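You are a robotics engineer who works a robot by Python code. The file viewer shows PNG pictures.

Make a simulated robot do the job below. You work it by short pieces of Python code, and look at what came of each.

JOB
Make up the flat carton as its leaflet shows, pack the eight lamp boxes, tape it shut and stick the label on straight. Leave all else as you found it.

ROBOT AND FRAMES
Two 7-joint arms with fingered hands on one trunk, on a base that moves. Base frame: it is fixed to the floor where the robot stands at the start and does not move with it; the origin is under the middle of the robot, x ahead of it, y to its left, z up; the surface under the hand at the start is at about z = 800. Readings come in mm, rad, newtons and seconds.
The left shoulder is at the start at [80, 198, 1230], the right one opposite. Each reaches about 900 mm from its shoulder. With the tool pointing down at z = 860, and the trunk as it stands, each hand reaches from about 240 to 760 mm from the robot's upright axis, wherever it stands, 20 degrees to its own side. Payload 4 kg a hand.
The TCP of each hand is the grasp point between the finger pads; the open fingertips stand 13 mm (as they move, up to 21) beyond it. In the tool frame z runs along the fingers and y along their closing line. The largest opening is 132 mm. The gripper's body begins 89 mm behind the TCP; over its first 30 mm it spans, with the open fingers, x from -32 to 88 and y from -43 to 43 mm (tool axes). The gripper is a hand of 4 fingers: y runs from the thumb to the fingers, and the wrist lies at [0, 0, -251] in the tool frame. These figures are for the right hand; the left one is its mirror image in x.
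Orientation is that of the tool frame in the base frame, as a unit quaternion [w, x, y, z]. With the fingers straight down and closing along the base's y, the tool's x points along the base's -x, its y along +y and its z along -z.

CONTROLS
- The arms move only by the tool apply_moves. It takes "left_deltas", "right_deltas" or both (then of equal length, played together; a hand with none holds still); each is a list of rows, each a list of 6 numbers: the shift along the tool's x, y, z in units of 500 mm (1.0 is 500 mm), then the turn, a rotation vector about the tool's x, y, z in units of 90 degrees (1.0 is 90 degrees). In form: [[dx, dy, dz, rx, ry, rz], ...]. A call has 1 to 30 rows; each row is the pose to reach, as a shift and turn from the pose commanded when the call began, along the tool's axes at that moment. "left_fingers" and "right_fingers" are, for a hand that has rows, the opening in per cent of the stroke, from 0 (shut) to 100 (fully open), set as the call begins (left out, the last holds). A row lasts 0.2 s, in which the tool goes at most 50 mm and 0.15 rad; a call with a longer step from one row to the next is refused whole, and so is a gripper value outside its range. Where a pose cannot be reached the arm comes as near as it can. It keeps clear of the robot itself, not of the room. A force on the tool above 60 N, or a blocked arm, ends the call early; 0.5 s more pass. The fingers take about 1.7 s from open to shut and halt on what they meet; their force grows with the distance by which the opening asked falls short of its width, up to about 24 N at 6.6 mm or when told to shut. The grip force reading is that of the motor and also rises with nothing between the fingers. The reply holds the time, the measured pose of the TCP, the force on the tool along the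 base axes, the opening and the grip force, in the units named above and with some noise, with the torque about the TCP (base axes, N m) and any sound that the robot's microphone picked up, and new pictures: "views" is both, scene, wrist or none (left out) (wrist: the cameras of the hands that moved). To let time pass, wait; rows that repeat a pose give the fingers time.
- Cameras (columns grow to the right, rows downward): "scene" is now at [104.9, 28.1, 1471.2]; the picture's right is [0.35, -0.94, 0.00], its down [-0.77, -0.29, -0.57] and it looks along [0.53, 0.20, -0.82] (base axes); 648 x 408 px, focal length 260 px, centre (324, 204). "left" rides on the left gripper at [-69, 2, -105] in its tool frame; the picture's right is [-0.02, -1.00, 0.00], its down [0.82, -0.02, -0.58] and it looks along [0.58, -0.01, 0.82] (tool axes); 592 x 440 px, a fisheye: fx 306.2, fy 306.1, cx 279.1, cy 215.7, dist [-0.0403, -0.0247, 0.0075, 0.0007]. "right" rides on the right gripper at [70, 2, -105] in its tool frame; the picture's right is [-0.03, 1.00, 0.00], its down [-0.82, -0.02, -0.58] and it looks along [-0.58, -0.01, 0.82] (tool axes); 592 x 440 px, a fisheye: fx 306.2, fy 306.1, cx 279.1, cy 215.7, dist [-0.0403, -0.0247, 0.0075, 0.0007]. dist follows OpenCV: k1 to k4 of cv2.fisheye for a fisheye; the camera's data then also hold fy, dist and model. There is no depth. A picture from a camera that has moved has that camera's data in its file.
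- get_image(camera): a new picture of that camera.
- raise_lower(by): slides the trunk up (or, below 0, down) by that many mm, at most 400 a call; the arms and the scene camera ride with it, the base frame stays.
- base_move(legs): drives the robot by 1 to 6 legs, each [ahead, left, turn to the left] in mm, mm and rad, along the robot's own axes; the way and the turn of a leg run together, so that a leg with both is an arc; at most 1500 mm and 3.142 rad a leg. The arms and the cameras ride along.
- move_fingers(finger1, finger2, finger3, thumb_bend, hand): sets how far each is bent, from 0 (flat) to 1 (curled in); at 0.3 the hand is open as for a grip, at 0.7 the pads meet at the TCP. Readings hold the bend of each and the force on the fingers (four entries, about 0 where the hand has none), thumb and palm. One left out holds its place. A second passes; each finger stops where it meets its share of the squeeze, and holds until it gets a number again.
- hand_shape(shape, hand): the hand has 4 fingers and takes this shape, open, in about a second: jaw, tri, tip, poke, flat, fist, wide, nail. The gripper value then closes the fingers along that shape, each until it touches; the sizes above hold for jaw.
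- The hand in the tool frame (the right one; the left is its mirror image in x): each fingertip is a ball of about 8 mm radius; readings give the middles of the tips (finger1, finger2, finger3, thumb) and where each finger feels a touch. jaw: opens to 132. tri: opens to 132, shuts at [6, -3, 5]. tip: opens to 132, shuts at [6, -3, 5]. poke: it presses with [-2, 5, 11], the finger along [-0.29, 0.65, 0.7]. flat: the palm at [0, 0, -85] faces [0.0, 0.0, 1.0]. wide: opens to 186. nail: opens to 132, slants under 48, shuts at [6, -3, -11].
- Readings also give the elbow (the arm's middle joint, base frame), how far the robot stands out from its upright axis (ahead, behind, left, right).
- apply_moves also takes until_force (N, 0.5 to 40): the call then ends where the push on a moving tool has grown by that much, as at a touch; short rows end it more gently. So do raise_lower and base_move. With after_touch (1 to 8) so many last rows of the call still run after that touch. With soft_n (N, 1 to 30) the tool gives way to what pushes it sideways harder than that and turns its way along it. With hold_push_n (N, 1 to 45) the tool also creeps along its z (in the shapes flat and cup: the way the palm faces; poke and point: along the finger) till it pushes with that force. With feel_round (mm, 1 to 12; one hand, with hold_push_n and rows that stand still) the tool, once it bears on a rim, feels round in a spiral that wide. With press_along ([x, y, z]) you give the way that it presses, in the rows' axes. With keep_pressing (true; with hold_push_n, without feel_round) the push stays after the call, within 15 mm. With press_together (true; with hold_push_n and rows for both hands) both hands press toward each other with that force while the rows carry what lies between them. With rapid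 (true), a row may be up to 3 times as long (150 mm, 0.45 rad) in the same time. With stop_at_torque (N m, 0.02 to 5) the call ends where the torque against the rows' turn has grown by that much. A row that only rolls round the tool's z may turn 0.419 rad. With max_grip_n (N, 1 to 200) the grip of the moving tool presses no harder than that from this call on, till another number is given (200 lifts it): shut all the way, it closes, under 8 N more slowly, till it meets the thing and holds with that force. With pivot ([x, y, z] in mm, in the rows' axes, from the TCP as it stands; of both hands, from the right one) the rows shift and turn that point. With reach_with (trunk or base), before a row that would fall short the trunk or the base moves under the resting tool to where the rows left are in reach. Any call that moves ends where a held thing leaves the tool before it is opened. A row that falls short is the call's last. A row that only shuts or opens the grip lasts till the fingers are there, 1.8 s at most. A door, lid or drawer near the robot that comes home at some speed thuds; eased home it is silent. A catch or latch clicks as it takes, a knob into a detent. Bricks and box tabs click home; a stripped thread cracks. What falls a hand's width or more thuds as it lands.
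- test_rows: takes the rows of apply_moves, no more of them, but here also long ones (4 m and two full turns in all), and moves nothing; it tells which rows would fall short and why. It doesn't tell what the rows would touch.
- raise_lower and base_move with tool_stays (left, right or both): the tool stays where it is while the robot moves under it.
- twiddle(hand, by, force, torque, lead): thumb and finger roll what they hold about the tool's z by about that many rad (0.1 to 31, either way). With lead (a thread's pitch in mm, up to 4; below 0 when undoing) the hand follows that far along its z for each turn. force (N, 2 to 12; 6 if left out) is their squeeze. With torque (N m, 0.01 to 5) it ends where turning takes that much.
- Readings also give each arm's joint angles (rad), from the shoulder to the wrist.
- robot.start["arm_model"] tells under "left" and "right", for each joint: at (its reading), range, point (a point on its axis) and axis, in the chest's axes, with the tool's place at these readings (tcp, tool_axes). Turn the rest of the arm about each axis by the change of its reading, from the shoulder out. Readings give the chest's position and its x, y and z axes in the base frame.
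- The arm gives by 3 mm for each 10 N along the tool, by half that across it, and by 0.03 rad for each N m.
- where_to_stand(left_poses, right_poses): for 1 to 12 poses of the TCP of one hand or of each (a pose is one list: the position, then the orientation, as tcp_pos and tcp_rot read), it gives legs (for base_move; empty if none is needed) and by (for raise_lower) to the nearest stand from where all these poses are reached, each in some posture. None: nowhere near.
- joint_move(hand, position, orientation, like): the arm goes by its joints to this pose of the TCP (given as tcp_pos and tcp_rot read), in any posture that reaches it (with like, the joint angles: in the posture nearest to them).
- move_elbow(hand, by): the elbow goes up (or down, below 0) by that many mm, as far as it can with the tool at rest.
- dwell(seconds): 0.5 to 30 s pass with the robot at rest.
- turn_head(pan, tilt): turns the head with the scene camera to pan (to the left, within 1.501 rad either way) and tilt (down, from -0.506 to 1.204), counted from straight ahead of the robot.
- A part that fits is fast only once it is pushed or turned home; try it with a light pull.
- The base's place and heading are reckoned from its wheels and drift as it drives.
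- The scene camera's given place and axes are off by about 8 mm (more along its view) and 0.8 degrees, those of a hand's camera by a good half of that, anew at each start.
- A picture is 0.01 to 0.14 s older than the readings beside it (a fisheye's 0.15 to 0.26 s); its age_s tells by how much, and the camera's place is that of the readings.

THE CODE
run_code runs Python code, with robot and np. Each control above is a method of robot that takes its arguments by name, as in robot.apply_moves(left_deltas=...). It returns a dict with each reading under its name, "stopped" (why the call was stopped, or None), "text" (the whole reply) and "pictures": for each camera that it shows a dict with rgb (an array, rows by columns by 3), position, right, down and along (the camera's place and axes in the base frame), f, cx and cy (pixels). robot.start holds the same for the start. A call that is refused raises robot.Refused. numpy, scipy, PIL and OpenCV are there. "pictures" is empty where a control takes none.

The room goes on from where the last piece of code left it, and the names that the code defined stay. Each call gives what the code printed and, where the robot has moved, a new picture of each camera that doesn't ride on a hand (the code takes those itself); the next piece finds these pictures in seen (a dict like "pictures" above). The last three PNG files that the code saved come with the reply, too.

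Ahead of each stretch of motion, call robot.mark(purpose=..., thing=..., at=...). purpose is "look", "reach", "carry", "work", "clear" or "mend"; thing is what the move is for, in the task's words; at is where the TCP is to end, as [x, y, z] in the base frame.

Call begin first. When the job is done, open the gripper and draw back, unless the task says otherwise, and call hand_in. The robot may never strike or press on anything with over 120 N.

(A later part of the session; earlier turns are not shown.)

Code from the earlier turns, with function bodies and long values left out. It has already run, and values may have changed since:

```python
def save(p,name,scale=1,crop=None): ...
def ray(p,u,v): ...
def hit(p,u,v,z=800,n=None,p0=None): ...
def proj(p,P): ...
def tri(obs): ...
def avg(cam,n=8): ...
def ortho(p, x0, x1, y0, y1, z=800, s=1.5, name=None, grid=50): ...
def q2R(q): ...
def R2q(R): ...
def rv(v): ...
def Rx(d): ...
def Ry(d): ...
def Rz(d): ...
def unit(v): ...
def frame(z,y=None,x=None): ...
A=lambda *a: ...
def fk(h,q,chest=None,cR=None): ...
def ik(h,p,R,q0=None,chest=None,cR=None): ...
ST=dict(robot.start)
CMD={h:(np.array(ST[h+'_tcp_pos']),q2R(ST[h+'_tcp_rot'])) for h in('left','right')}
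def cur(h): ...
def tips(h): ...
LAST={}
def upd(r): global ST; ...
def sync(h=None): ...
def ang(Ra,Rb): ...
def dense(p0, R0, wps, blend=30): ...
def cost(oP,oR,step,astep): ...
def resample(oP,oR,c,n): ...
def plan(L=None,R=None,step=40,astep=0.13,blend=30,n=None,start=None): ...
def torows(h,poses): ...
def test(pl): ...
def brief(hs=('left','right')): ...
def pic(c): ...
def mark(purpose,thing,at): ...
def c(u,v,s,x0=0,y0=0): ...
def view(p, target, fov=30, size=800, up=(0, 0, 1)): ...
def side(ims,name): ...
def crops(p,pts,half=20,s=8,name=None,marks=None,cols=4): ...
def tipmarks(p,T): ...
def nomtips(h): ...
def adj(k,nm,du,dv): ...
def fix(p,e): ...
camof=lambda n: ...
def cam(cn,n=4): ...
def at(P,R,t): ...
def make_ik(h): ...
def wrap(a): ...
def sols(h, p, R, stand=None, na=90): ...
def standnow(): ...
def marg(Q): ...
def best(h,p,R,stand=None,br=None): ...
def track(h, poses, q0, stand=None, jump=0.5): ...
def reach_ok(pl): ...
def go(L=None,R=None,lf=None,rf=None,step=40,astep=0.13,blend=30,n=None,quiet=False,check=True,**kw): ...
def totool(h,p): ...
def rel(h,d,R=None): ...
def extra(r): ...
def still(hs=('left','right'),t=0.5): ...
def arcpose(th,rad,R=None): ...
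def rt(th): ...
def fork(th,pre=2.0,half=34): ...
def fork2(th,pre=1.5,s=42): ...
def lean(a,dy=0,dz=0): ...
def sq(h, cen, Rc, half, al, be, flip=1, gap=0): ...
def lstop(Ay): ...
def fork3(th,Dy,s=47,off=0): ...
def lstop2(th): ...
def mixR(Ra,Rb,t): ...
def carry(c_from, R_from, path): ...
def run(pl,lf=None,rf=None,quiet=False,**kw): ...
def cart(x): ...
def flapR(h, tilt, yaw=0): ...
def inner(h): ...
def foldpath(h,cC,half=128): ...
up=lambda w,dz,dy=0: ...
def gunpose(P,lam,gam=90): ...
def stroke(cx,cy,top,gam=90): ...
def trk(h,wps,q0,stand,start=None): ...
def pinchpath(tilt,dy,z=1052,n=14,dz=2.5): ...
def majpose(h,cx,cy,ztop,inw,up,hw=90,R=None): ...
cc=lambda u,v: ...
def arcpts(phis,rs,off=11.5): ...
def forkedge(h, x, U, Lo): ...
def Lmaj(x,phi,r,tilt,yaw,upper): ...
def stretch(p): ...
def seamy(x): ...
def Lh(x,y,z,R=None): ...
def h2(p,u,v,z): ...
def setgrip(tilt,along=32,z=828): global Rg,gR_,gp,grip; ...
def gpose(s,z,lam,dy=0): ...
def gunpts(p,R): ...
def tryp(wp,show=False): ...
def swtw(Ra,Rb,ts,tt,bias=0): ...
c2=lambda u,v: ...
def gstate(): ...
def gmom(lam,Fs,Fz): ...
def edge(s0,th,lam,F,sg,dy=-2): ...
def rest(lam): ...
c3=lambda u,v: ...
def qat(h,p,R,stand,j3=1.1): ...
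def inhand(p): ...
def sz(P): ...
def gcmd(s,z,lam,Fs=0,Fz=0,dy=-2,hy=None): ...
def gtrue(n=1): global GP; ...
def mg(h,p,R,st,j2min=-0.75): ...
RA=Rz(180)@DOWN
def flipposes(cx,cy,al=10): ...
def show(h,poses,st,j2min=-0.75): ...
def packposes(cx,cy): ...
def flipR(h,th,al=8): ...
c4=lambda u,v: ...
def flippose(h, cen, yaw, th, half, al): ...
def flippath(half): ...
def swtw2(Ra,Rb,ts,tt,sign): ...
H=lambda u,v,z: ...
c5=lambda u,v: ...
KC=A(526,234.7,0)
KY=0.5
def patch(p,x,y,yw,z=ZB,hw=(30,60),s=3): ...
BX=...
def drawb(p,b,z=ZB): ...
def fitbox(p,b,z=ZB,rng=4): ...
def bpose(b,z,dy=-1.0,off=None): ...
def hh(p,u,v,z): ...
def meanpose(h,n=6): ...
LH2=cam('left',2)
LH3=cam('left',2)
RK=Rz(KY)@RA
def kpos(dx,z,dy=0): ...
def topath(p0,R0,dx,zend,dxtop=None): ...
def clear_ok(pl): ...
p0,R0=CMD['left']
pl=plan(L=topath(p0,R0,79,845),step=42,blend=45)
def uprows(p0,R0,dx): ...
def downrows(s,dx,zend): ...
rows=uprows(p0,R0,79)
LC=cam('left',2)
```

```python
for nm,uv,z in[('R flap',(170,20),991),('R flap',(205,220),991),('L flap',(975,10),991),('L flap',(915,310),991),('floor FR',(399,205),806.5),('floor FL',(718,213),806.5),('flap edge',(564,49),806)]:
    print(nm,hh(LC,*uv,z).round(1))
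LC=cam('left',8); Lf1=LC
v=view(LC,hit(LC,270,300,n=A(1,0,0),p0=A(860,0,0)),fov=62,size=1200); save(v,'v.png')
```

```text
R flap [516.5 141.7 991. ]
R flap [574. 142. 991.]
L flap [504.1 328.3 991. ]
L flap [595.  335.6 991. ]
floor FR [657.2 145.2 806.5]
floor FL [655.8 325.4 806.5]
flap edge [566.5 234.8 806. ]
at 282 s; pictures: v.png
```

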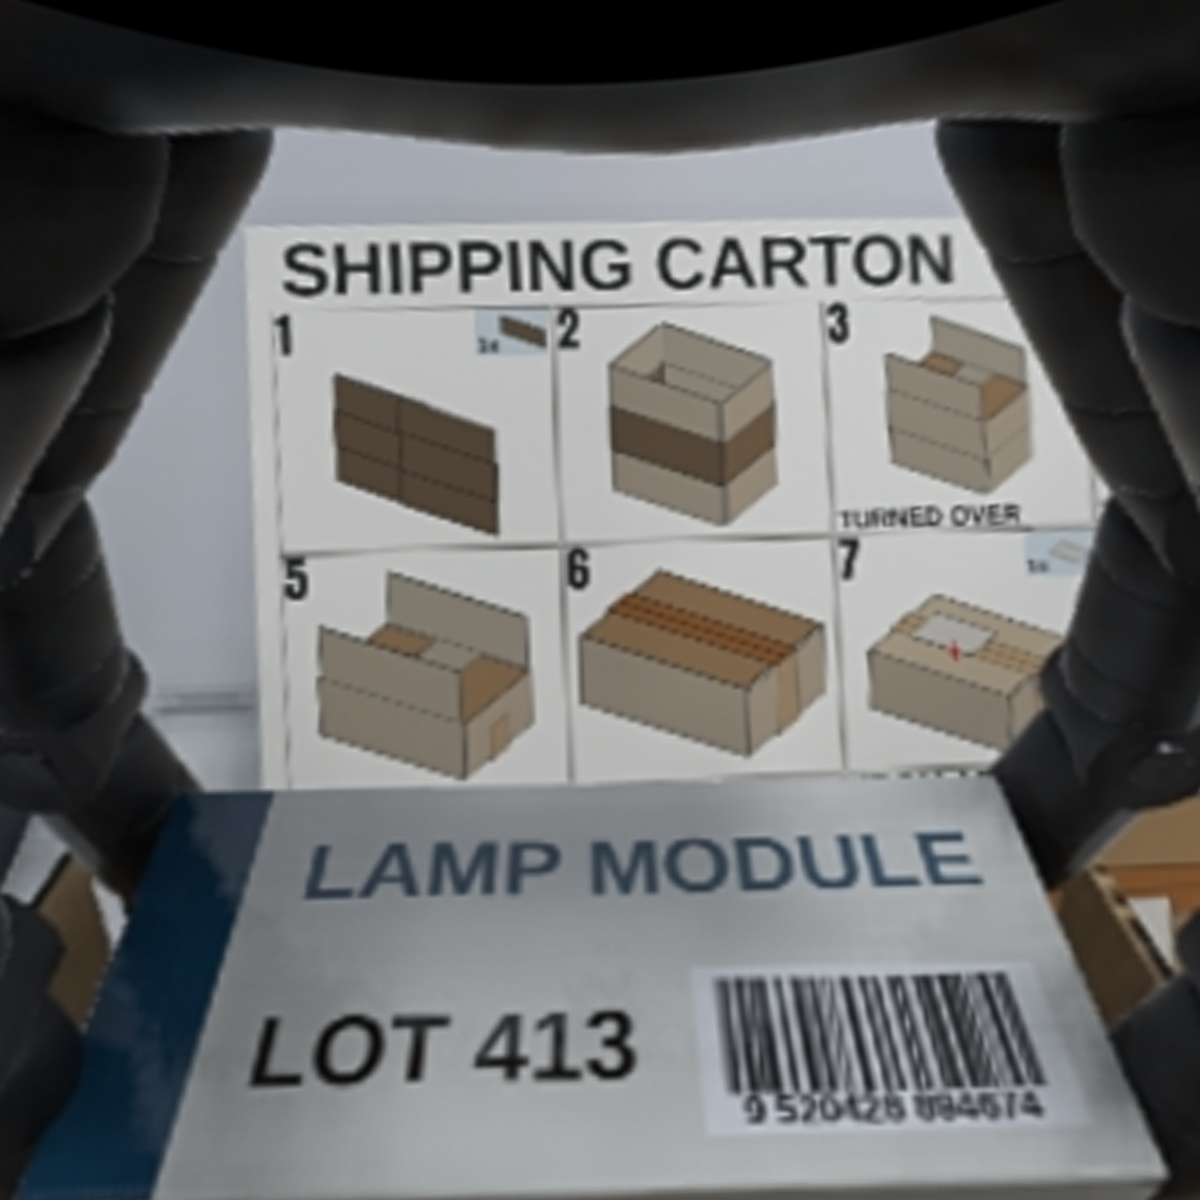

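```python
KC=A(527,237.2,0)
rows=downrows(CMD['left'],78,846)
r=run({'left':rows})
r=go(L=[(kpos(78,829),RK)],step=5,until_force=4)
LC=cam('left',2); save(LC,'l.png',2)
```

```text
> left_touch: [[-17.5, 51.8, 4.5], [17.8, 49.8, 5.5], [17.9, -54.6, 5.0], [-20.0, -53.4, 3.2]]
  > stops so far: 3, the hardest at 68 N
L p [604.9 233.7 846.7] err [-0.1 -4.2  0.7] 0.003 F [-0.4, 0.5, 0.1] M [-0.02, -0.02, 0.01] op 98.4 ff [10.5, 10.3, 11.0, 0.1, 9.6, 0.0] q [-0.56  0.42  0.47  0.64  0.59 -1.86 -0.41]
  > left_touch: [[-19.1, 49.9, 5.3], [18.6, 51.0, 5.3], [17.8, -53.7, 5.0], [-19.0, -53.2, 3.0]]
  > stops so far: 3, the hardest at 68 N
  > stopped in row 4 (left hand): the force on the tool changed by as much as was asked; the commanded pose now lies on the row's line, as far along as the tool got
STOPPED
L p [605.9 236.3 833.6] err [ 0.9 -1.6 -0.1] 0.003 F [-0.8, 0.1, 0.7] M [0.03, 0.02, 0.01] op 98.0 ff [10.9, 10.6, 11.6, 0.1, 9.6, 0.0] q [-0.56  0.44  0.44  0.62  0.57 -1.81 -0.44]
at 285 s; pictures: scene, l.png
```

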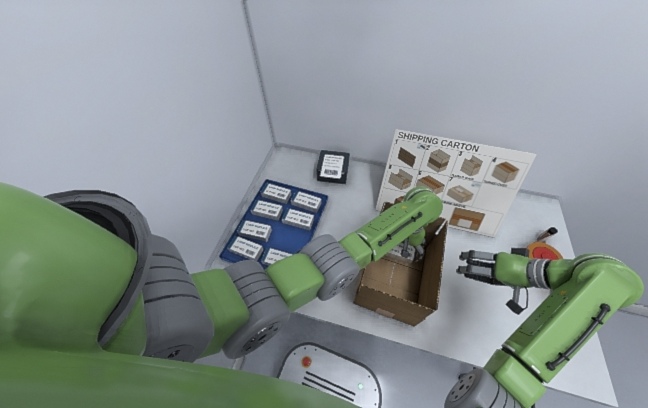

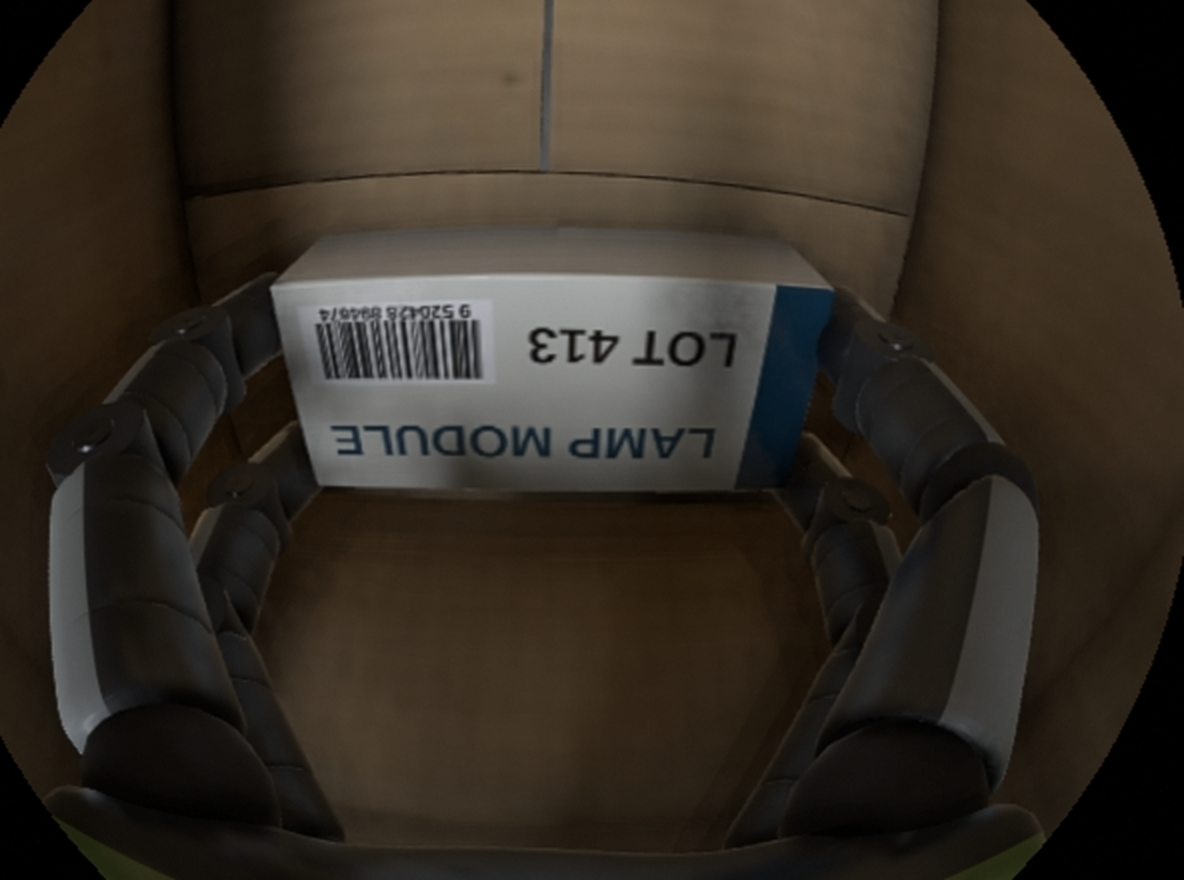

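```python
PP=np.array([robot.get_image(camera='left')['pictures']['left']['position'] for i in range(8)]); print(PP.round(1).T)
print(robot.get_image(camera='left').keys())
```

```text
[[538.3 538.3 538.3 538.3 538.3 538.3 538.3 538.3]
 [233.5 233.5 233.5 233.5 233.5 233.5 233.5 233.5]
 [938.7 938.7 938.7 938.7 938.7 938.7 938.7 938.7]]
dict_keys(['stopped', 'text', 'taken', 'pictures'])
at 285 s; pictures: none, as the robot has not moved
```

```python
TC=totool('left',LC); print(TC['position'].round(2),totool('left',Lf1)['position'].round(1))
def rebase(p,pose):
    P,R=pose; q=dict(p); q['position']=P+R@TC['position']
    for k in('right','down','along'): q[k]=R@TC[k]
    return q
for z in(834,836,838): print(z,fitbox(rebase(LH3,(A(520,595,830),RA)),[520,596,0],z=z), fitbox(rebase(LH2,(A(520,595,830.5),RA)),[520,596,0],z=z))
def backrows(b,zh=860):
    p0,R0=CMD['left']; dx=p0[0]-KC[0]; dxt=float(np.clip(dx,30,70)); T=Ry(-12)@RK; pe,Re=bpose(b,zh,0)
    pm=A(0.35*pe[0]+0.65*(KC[0]+dxt),KC[1]+185,1028); s=(p0+A(0,0,25),R0)
    a=plan(L=[(kpos(dx,925),RK),(kpos(dxt,985),Ry(-7)@RK),(kpos(dxt,1024),T)],start={'left':s},step=42,blend=20)['left']
    b_=plan(L=[(kpos(dxt,1030,25),T),(pm,T),(pe+A(0,0,35),Re),(pe,Re)],start={'left':a[-1]},step=45,blend=40)['left']
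    return [(p0,R0),(p0,R0),(p0+A(0,0,8),R0),s]+a+b_
def release_to(b,n):
    rows=backrows(b); assert reach_ok({'left':rows})
    mark('clear','lamp box %d'%(n-1),rows[8][0]); r=run({'left':rows[:9]},lf=86,quiet=True) if False else None
    mark('reach','lamp box %d'%n,bpose(b,830,0)[0]); return run({'left':rows},lf=86)
r=release_to(BX[0],2)
LH=cam('left',2); save(LH,'l.png',2)
```

```text
[ -62.68   -1.99 -101.05] [ -89.3    2.8 -286.3]
834 (array([518.8, 596.5,   1.1]), np.float64(0.9)) (array([518.7, 594.7,   1.3]), np.float64(0.9))
836 (array([517.6, 596.4,   1.1]), np.float64(0.87)) (array([517.6, 594.6,   1.2]), np.float64(0.88))
838 (array([516.3, 597. ,   1.2]), np.float64(0.81)) (array([516.3, 595.2,   1.4]), np.float64(0.82))
  > stops so far: 3, the hardest at 68 N
L p [431.3 593.2 861.2] err [-2.7  0.4  1.2] 0.008 F [-0.9, -0.4, 0.4] M [0.01, -0.01, 0.03] op 114.0 ff [0.0, 0.1, 0.0, 0.1, 0.0, 0.0] q [ 0.28 -0.63  0.9   1.51  0.8  -2.24 -0.99]
at 291 s; pictures: scene, l.png
```

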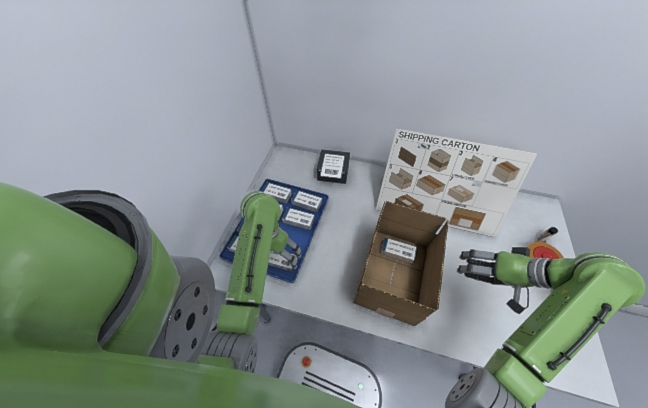

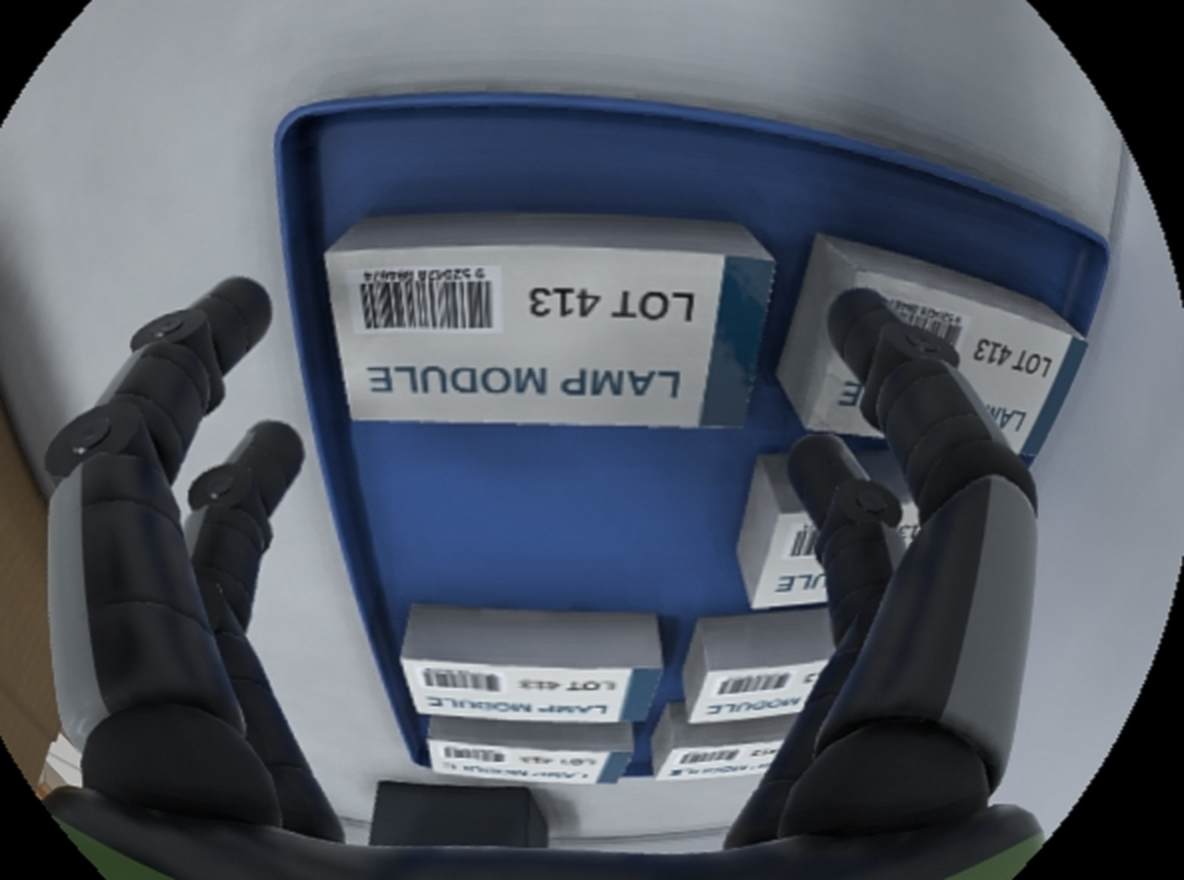

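```python
def grasp(i,n,zg=829.5):
    p=rebase(cam('left',2),CMD['left']); b,sc=fitbox(p,BX[i],z=833.5); print('fit',b,sc,'prior',np.round(BX[i],1))
    assert sc>0.8
    b=[b[0]+1,b[1]-0.2,b[2]-1.1]
    mark('reach','lamp box %d'%n,bpose(b,zg,0)[0])
    r=run({'left':[bpose(b,z,0) for z in(851,843,837,832.5,zg)]},quiet=True); 
    print('down',ST['left_tcp_pos'],ST['left_contact_force'],ST['left_finger forces'])
    assert abs(ST['left_contact_force'][2])<9 and not r['stopped']
    r=run({'left':[CMD['left']]},lf=0,max_grip_n=12,quiet=True)
    print('grip',ST['left_opening'],ST['left_finger forces'],ST['left_contact_force'],ST['left_touch'])
    ff=ST['left_finger forces']; assert 96<ST['left_opening']<105 and min(ff[0],ff[1],ff[2],ff[4])>3
def carry_in(n,dx,zend):
    p0,R0=CMD['left']; rows=uprows(p0,R0,dx); rows=rows+[(rows[-1][0]-A(0,0,14),rows[-1][1])]; rows+=downrows(rows[-1],dx,zend)
    assert len(rows)<=30 and reach_ok({'left':rows})
    mark('carry','lamp box %d into the carton'%n,kpos(dx,zend-12)); r=run({'left':rows},quiet=True)
    print('in',ST['left_tcp_pos'],ST['left_contact_force'],ST['left_opening'],r['stopped']); assert not r['stopped']
grasp(0,2)
carry_in(2,-24,846)
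LC=cam('left',2); save(LC,'l.png',2)
```

```text
fit [437.1 592.8   3.8] 0.94 prior [434.  592.8   3.8]
down [438.5, 592.9, 830.3] [0.9, 0.0, 2.3] [0.6, 1.3, 0.4, 0.0, 0.0, 0.0]
grip 100.9 [7.0, 6.9, 8.0, 0.1, 5.7, 0.1] [0.3, -1.2, -0.2] [[-19.0, 51.8, 4.7], [18.4, 51.0, 4.8], [18.6, -53.2, 5.4], [-18.1, -51.9, 5.8]]
in [502.5, 240.8, 845.4] [0.1, 0.6, -0.7] 98.8 None
at 298 s; pictures: scene, l.png
```

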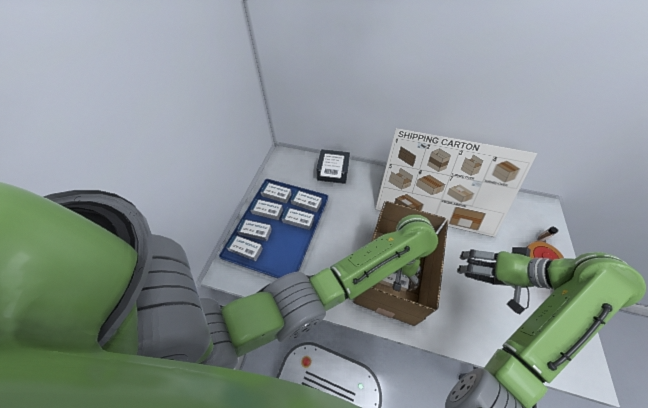

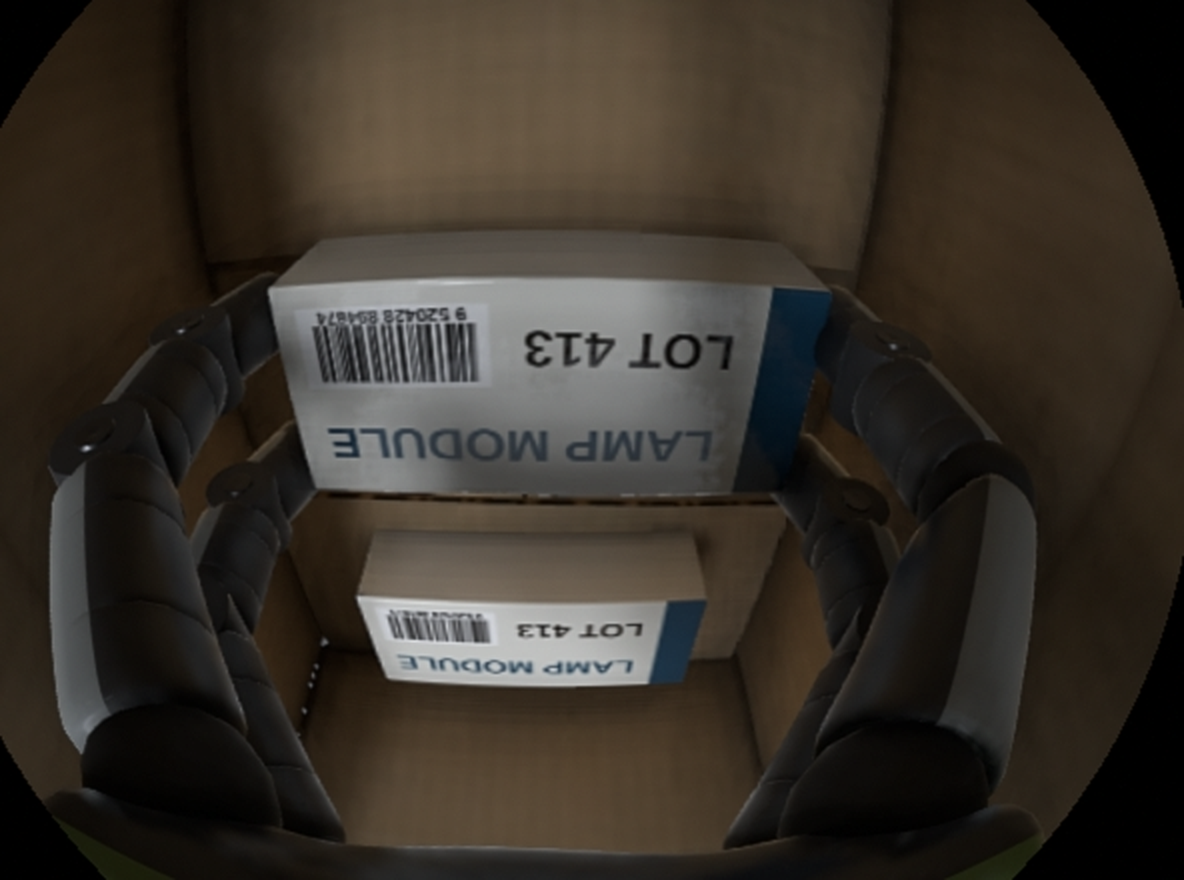

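```python
def setdown(dx,z,dy=None):
    if dy is None: dy=float(np.clip(235-(ST['left_tcp_pos'][1]-CMD['left'][0][1])-KC[1],-6,6))
    mark('carry','lamp box into the carton',kpos(dx,z,dy))
    r=go(L=[(kpos(dx,z+5,dy),RK),(kpos(dx,z,dy),RK)],step=6,blend=2,quiet=True)
    print('set',ST['left_tcp_pos'],ST['left_contact_force'],ST['left_moment'],r['stopped']); assert not r['stopped'] and ST['left_contact_force'][2]<14
    return dy
setdown(-31,833)
r=release_to(BX[2],3)
grasp(2,3)
carry_in(3,24,846)
LC=cam('left',2); save(LC,'l.png',2)
```

```text
set [496.3, 229.4, 833.9] [-0.1, -0.1, -0.1] [-0.06, -0.01, 0.0] None
  > stops so far: 3, the hardest at 68 N
L p [602.8 595.7 860.9] err [ 2.5 -2.   0.9] 0.004 F [0.2, 0.4, 0.6] M [0.02, 0.01, 0.02] op 114.2 ff [0.0, 0.0, 0.1, 0.0, 0.0, 0.0] q [ 0.18 -0.03  0.85  0.86  0.7  -2.07 -1.  ]
fit [600.  598.4   3. ] 0.94 prior [600.3 597.7   2.7]
down [601.5, 596.4, 831.9] [0.0, 0.4, 1.6] [0.6, 1.0, 0.0, 0.0, 0.1, 0.0]
grip 99.2 [9.9, 10.2, 11.2, 0.0, 8.6, 0.0] [0.8, 0.6, 0.2] [[-18.1, 51.2, 5.7], [17.7, 51.0, 4.1], [17.9, -51.9, 5.3], [-18.0, -51.4, 6.5]]
in [552.3, 237.9, 847.7] [-0.7, -0.1, -0.7] 98.4 None
at 312 s; pictures: scene, l.png
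```

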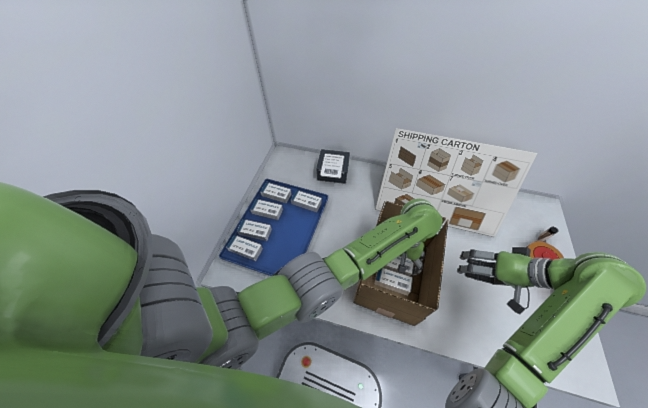

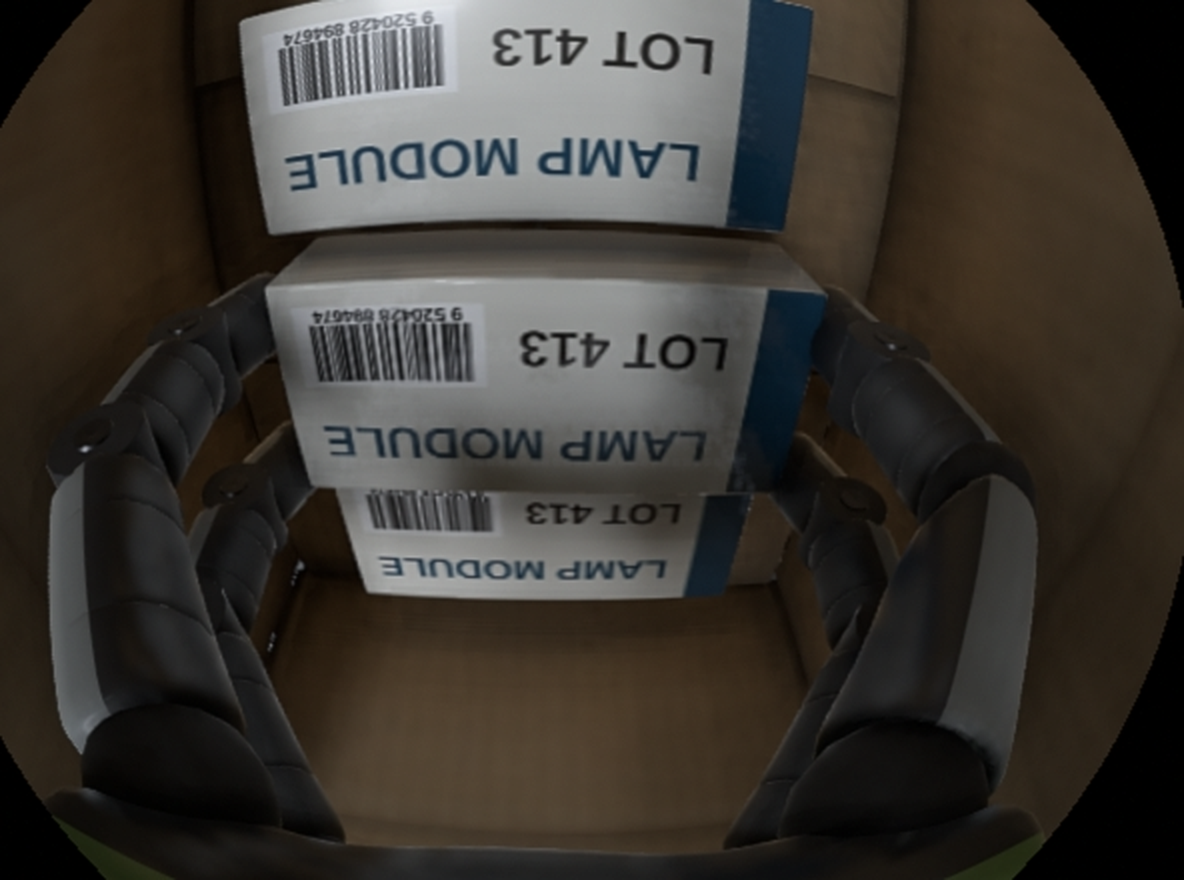

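```python
mark('carry','lamp box 3 into the carton',kpos(-30,833,-3))
r=go(L=[(kpos(22,835,-4),RK),(kpos(-30,835,-3),RK),(kpos(-30,832,-3),RK)],step=12,blend=3)
LC=cam('left',2); save(LC,'l.png',2)
```

```text
> left_touch: [[-17.7, 53.0, 4.6], [17.7, 52.2, 5.3], [18.1, -52.2, 4.6], [-18.1, -51.9, 4.0]]
  > stops so far: 3, the hardest at 68 N
L p [495.6 231.9 834.4] err [-1.4 -2.   2.4] 0.005 F [0.8, -1.0, -0.1] M [-0.02, 0.02, -0.01] op 98.4 ff [9.8, 10.3, 11.2, 0.0, 8.8, 0.0] q [-0.7  -0.11  0.99  0.68  0.6  -1.89 -0.26]
at 313 s; pictures: scene, l.png
```

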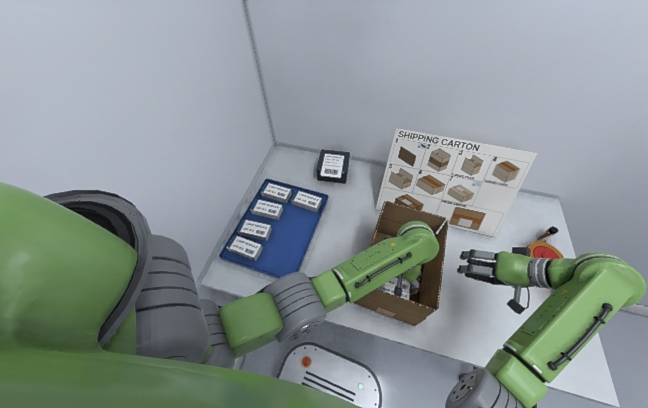

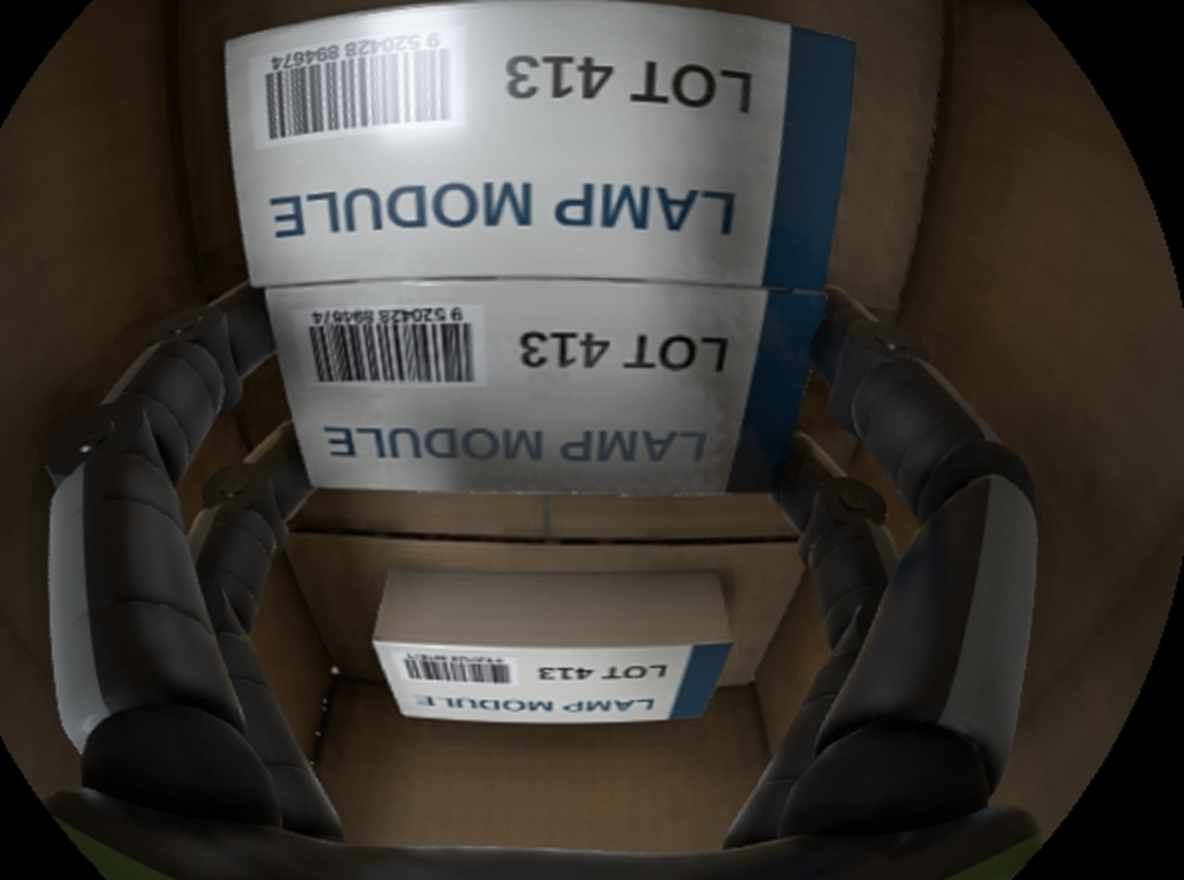

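```python
r=release_to(BX[3],4)
grasp(3,4)
carry_in(4,24.5,846)
setdown(24.5,833,-2)
LC=cam('left',2); save(LC,'l.png',2)
```

```text
> stops so far: 3, the hardest at 68 N
L p [682.2 601.1 858.7] err [-0.9  0.8 -1.3] 0.004 F [0.5, -0.2, -0.9] M [-0.03, 0.01, 0.03] op 114.1 ff [0.1, 0.0, 0.0, 0.0, 0.0, 0.1] q [ 0.16  0.39  0.65  0.5   0.59 -1.87 -1.16]
fit [684.6 600.3  -1. ] 0.94 prior [683.1 600.3  -1. ]
down [687.1, 599.2, 829.7] [1.9, 0.6, 1.7] [2.0, 0.4, 0.0, 0.0, 0.0, 0.0]
grip 105.2 [0.6, 1.3, 0.2, 0.0, 0.7, 0.0] [-0.2, 0.4, 1.5] [[-18.2, 53.3, 5.3], [18.0, 67.4, 11.9], None, [-18.7, -52.0, 5.2]]
Traceback (most recent call last):
  File "code163", line 2, in <module>
    grasp(3,4)
    ~~~~~^^^^^
  File "code160", line 11, in grasp
    ff=ST['left_finger forces']; assert 96<ST['left_opening']<105 and min(ff[0],ff[1],ff[2],ff[4])>3
                                        ^^^^^^^^^^^^^^^^^^^^^^^^^^^^^^^^^^^^^^^^^^^^^^^^^^^^^^^^^^^^
AssertionError
at 321 s; pictures: scene
```

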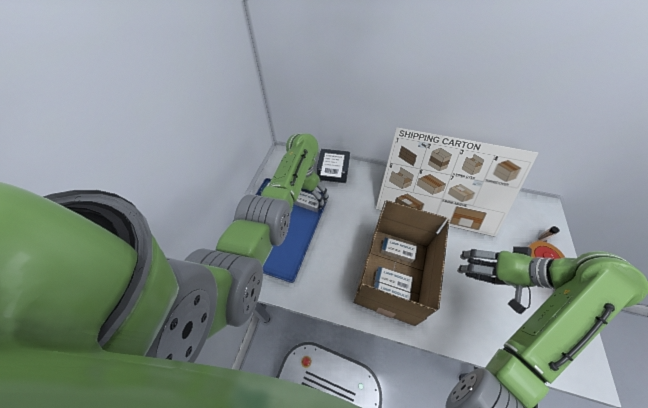

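```python
print(LAST['r']['text'][:1100]); LC=cam('left',2); save(LC,'l.png',2)
```

```text
time_s: 321.1
left_tcp_pos: [686.2, 599.8, 829.3]
left_tcp_rot: [0.0, 1.0, -0.018, 0.0]
left_contact_force: [-0.2, 0.4, 1.5]
left_mean force: [-0.05, -0.3, 1.64]
left_moment: [-0.08, -0.05, -0.01]
left_opening: 105.2
left_grasp_force: 4.3
left_shape: jaw
left_bend: [0.38, 0.35, 0.39, 0.38]
left_finger forces: [0.6, 1.3, 0.2, 0.0, 0.7, 0.0]
left_fingertips: [[-18.7, 60.3, 5.3], [17.9, 64.7, 5.6], [19.0, -58.6, 4.3], [-17.7, -59.2, 4.4]]
left_touch: [[-18.2, 53.3, 5.3], [18.0, 67.4, 11.9], -, [-18.7, -52.0, 5.2]]
left_joint angles: [0.159, 0.468, 0.518, 0.466, 0.539, -1.747, -1.225]
left_elbow: [391.5, 552.4, 1155.4]
right_tcp_pos: [541.4, 78.6, 972.6]
right_tcp_rot: [0.125, -0.041, 0.946, 0.297]
right_contact_force: [0.6, -0.4, 1.1]
right_mean force: [0.29, -0.15, -0.29]
right_moment: [0.01, 0.01, 0.0]
right_opening: 13.1
right_grasp_force: 0.1
right_shape: jaw
right_bend: [0.66, 0.66, 0.66, 0.66]
right_finger forces: [0.0, 0.1, 0.0, 0.1, 0.1, 0.0]
right_fingertips: [[17.7, 14.0, 5.7], [-18.1, 15.1, 5.0], [-17.8, -14.8, 4.9], [18.5, -15.5, 5.1]]
right_joint angles: [0.513, -0.3, 0.944
at 321 s; pictures: l.png
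```

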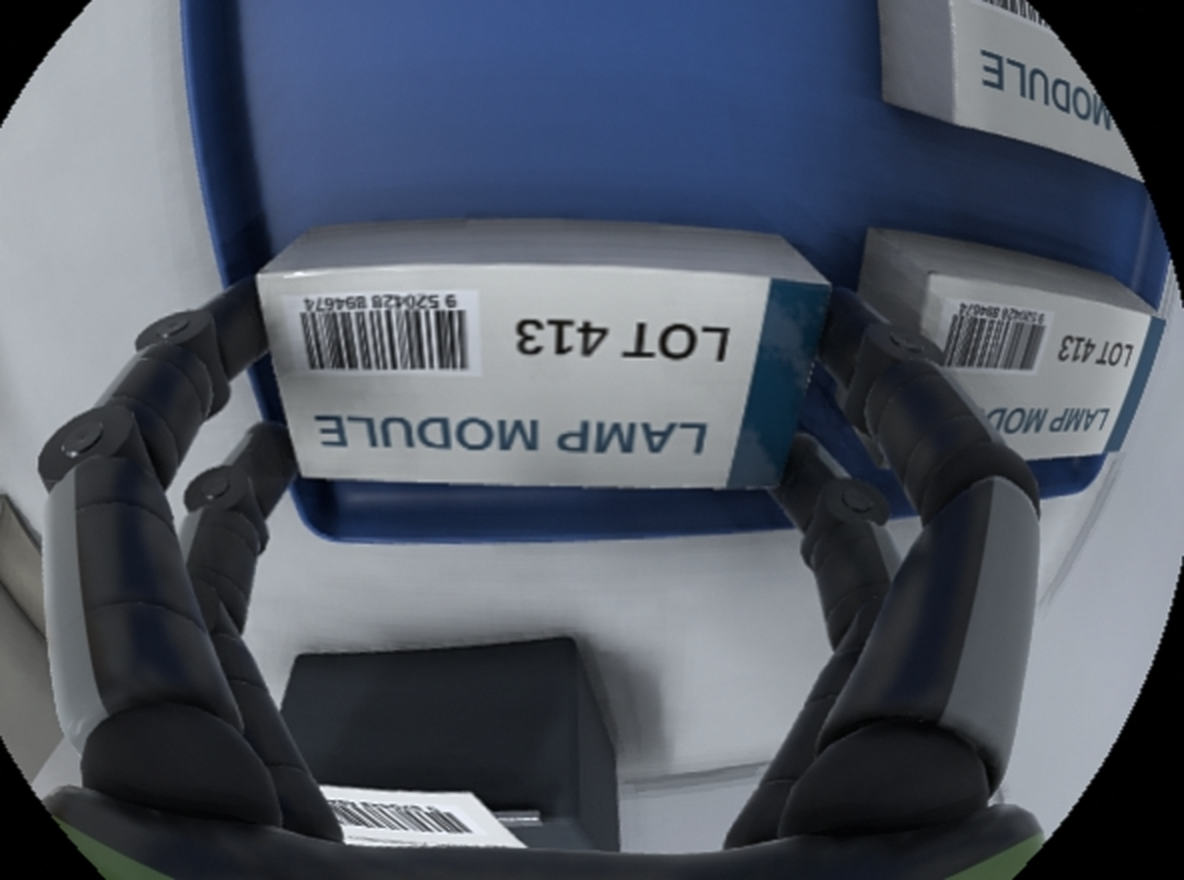

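```python
mark('mend','lamp box 4',CMD['left'][0]+A(0,0,2))
t_=rel('left',A(-1,0,2.0))
r=run({'left':[t_,t_,t_,t_]},lf=0,max_grip_n=12)
print(np.array(ST['left_fingertips']))
```

```text
> left_mean force: [0.57, -1.86, -0.22]
  > left_touch: [[-18.7, 51.8, 5.3], [16.4, 54.6, 8.7], [14.4, -51.9, 8.0], [-19.7, -52.2, 3.0]]
  > right_mean force: [-0.04, 0.0, -0.14]
  > stops so far: 3, the hardest at 68 N
L p [684.  599.4 831.5] err [-0.6 -0.7  0. ] 0.002 F [-0.1, -1.2, -0.5] M [-0.07, -0.03, 0.02] op 96.2 ff [12.2, 7.3, 9.5, 0.0, 10.6, 0.1] q [ 0.16  0.45  0.54  0.47  0.54 -1.76 -1.22]
[[-18.4  57.1   6.2]
 [ 18.1  57.1   5.9]
 [ 18.7 -50.5   6.4]
 [-19.4 -57.5   6. ]]
at 322 s; pictures: scene
```

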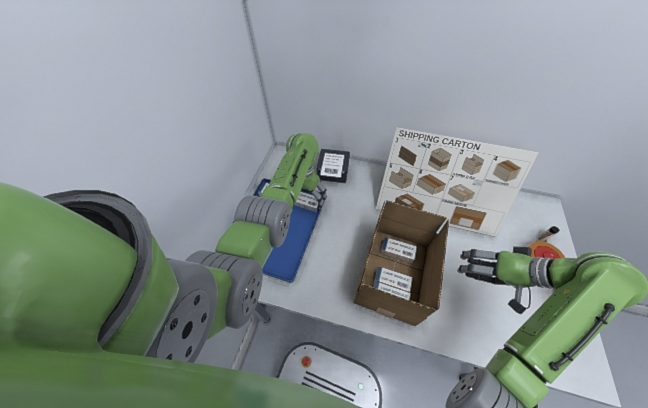

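```python
LC=cam('left',2); save(LC,'l.png',2)
```

```text
at 322 s; pictures: l.png
```

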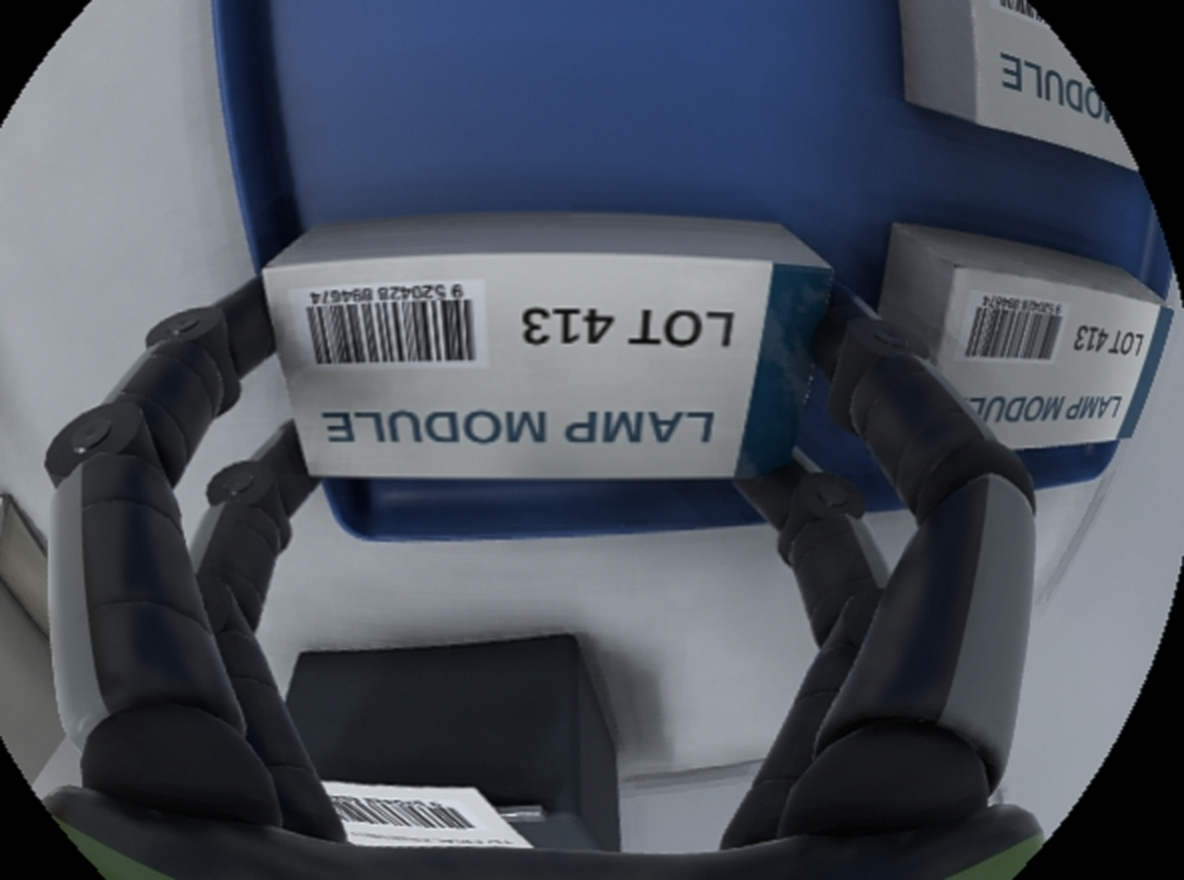

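```python
mark('mend','lamp box 4',CMD['left'][0]+A(-5,0,0))
t0=CMD['left']; t_=rel('left',A(-4.5,0,0))
r=run({'left':[t0,t0,t_,t_]},lf=85,quiet=True)
p=rebase(cam('left',2),CMD['left']); b,sc=fitbox(p,[680,600,0],z=834.5); print(b,sc,CMD['left'][0].round(1),ST['left_contact_force'],ST['left_finger forces']); save(p,'l.png',2)
```

```text
[677.6 601.6   0.9] 0.91 [680.1 600.1 831.5] [-0.1, -1.0, 0.4] [0.1, 0.0, 0.1, 0.1, 0.0, 0.0]
at 324 s; pictures: scene, l.png
```

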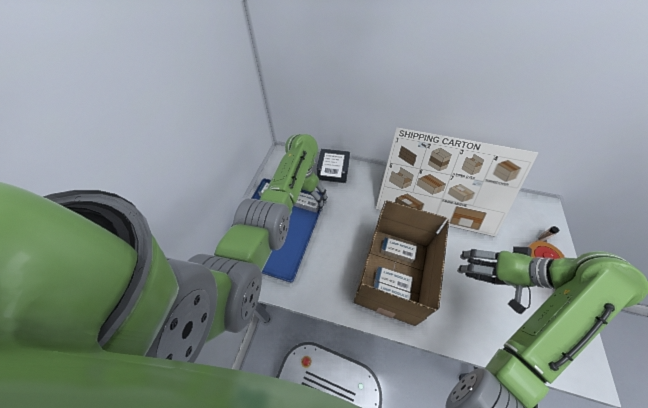

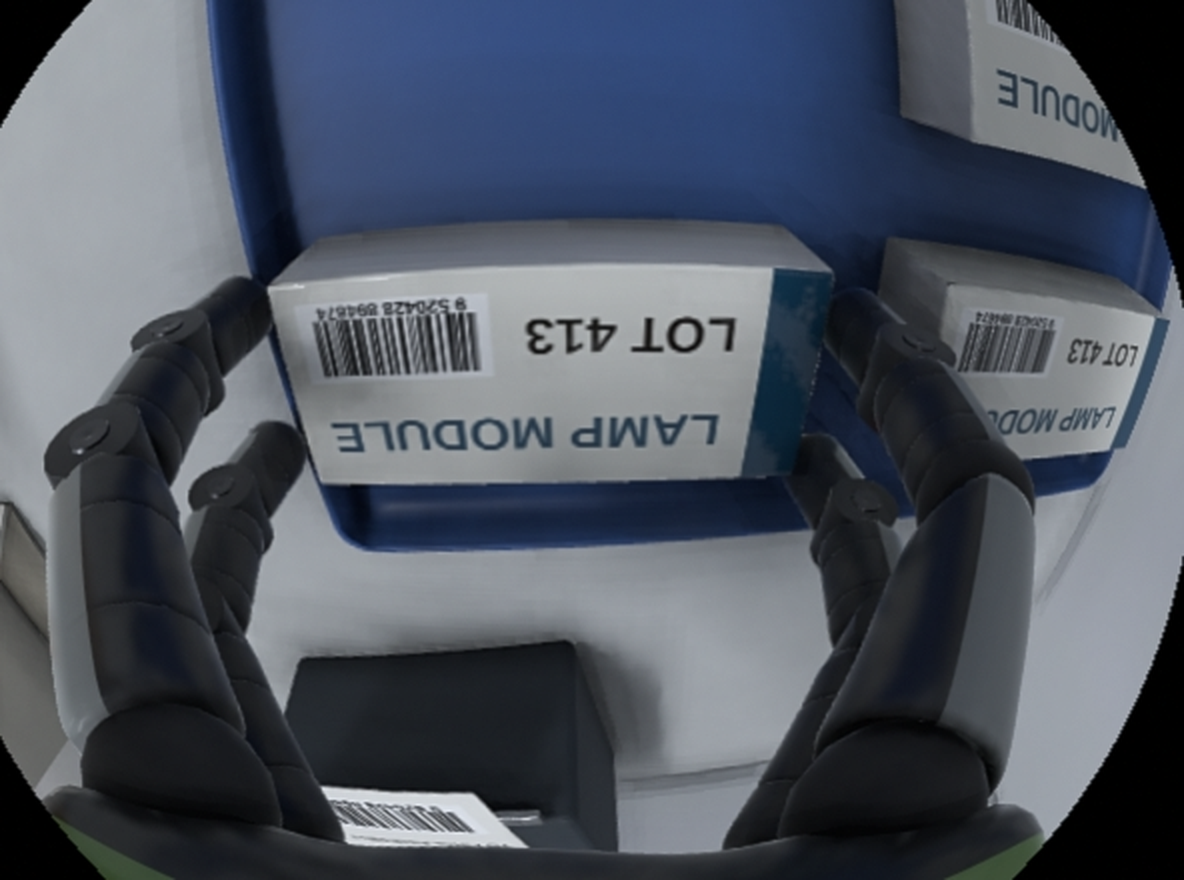

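```python
t_=bpose([b[0]+1,b[1]-0.2,b[2]-1.1],833,0)
r=run({'left':[t_,t_]},quiet=True)
r=run({'left':[t_]},lf=0,max_grip_n=12)
print(np.array(ST['left_fingertips'])); LC=cam('left',2); save(LC,'l.png',2)
```

```text
> left_mean force: [0.3, -0.18, 0.12]
  > left_touch: [[-18.9, 50.9, 5.1], [18.1, 51.4, 5.6], [19.3, -54.4, 5.3], [-18.2, -52.4, 5.9]]
  > right_mean force: [-0.39, 0.19, 0.06]
  > stops so far: 3, the hardest at 68 N
L p [677.9 601.  833. ] err [-0.7 -0.4  0. ] 0.009 F [0.1, -0.3, -0.4] M [-0.04, 0.04, -0.07] op 101.0 ff [9.0, 7.9, 9.1, 0.0, 7.4, 0.0] q [ 0.16  0.41  0.58  0.49  0.55 -1.78 -1.19]
[[-18.1  56.5   5.4]
 [ 18.3  56.7   4.6]
 [ 17.8 -57.7   3.8]
 [-19.  -58.    6.4]]
at 326 s; pictures: scene, l.png
```

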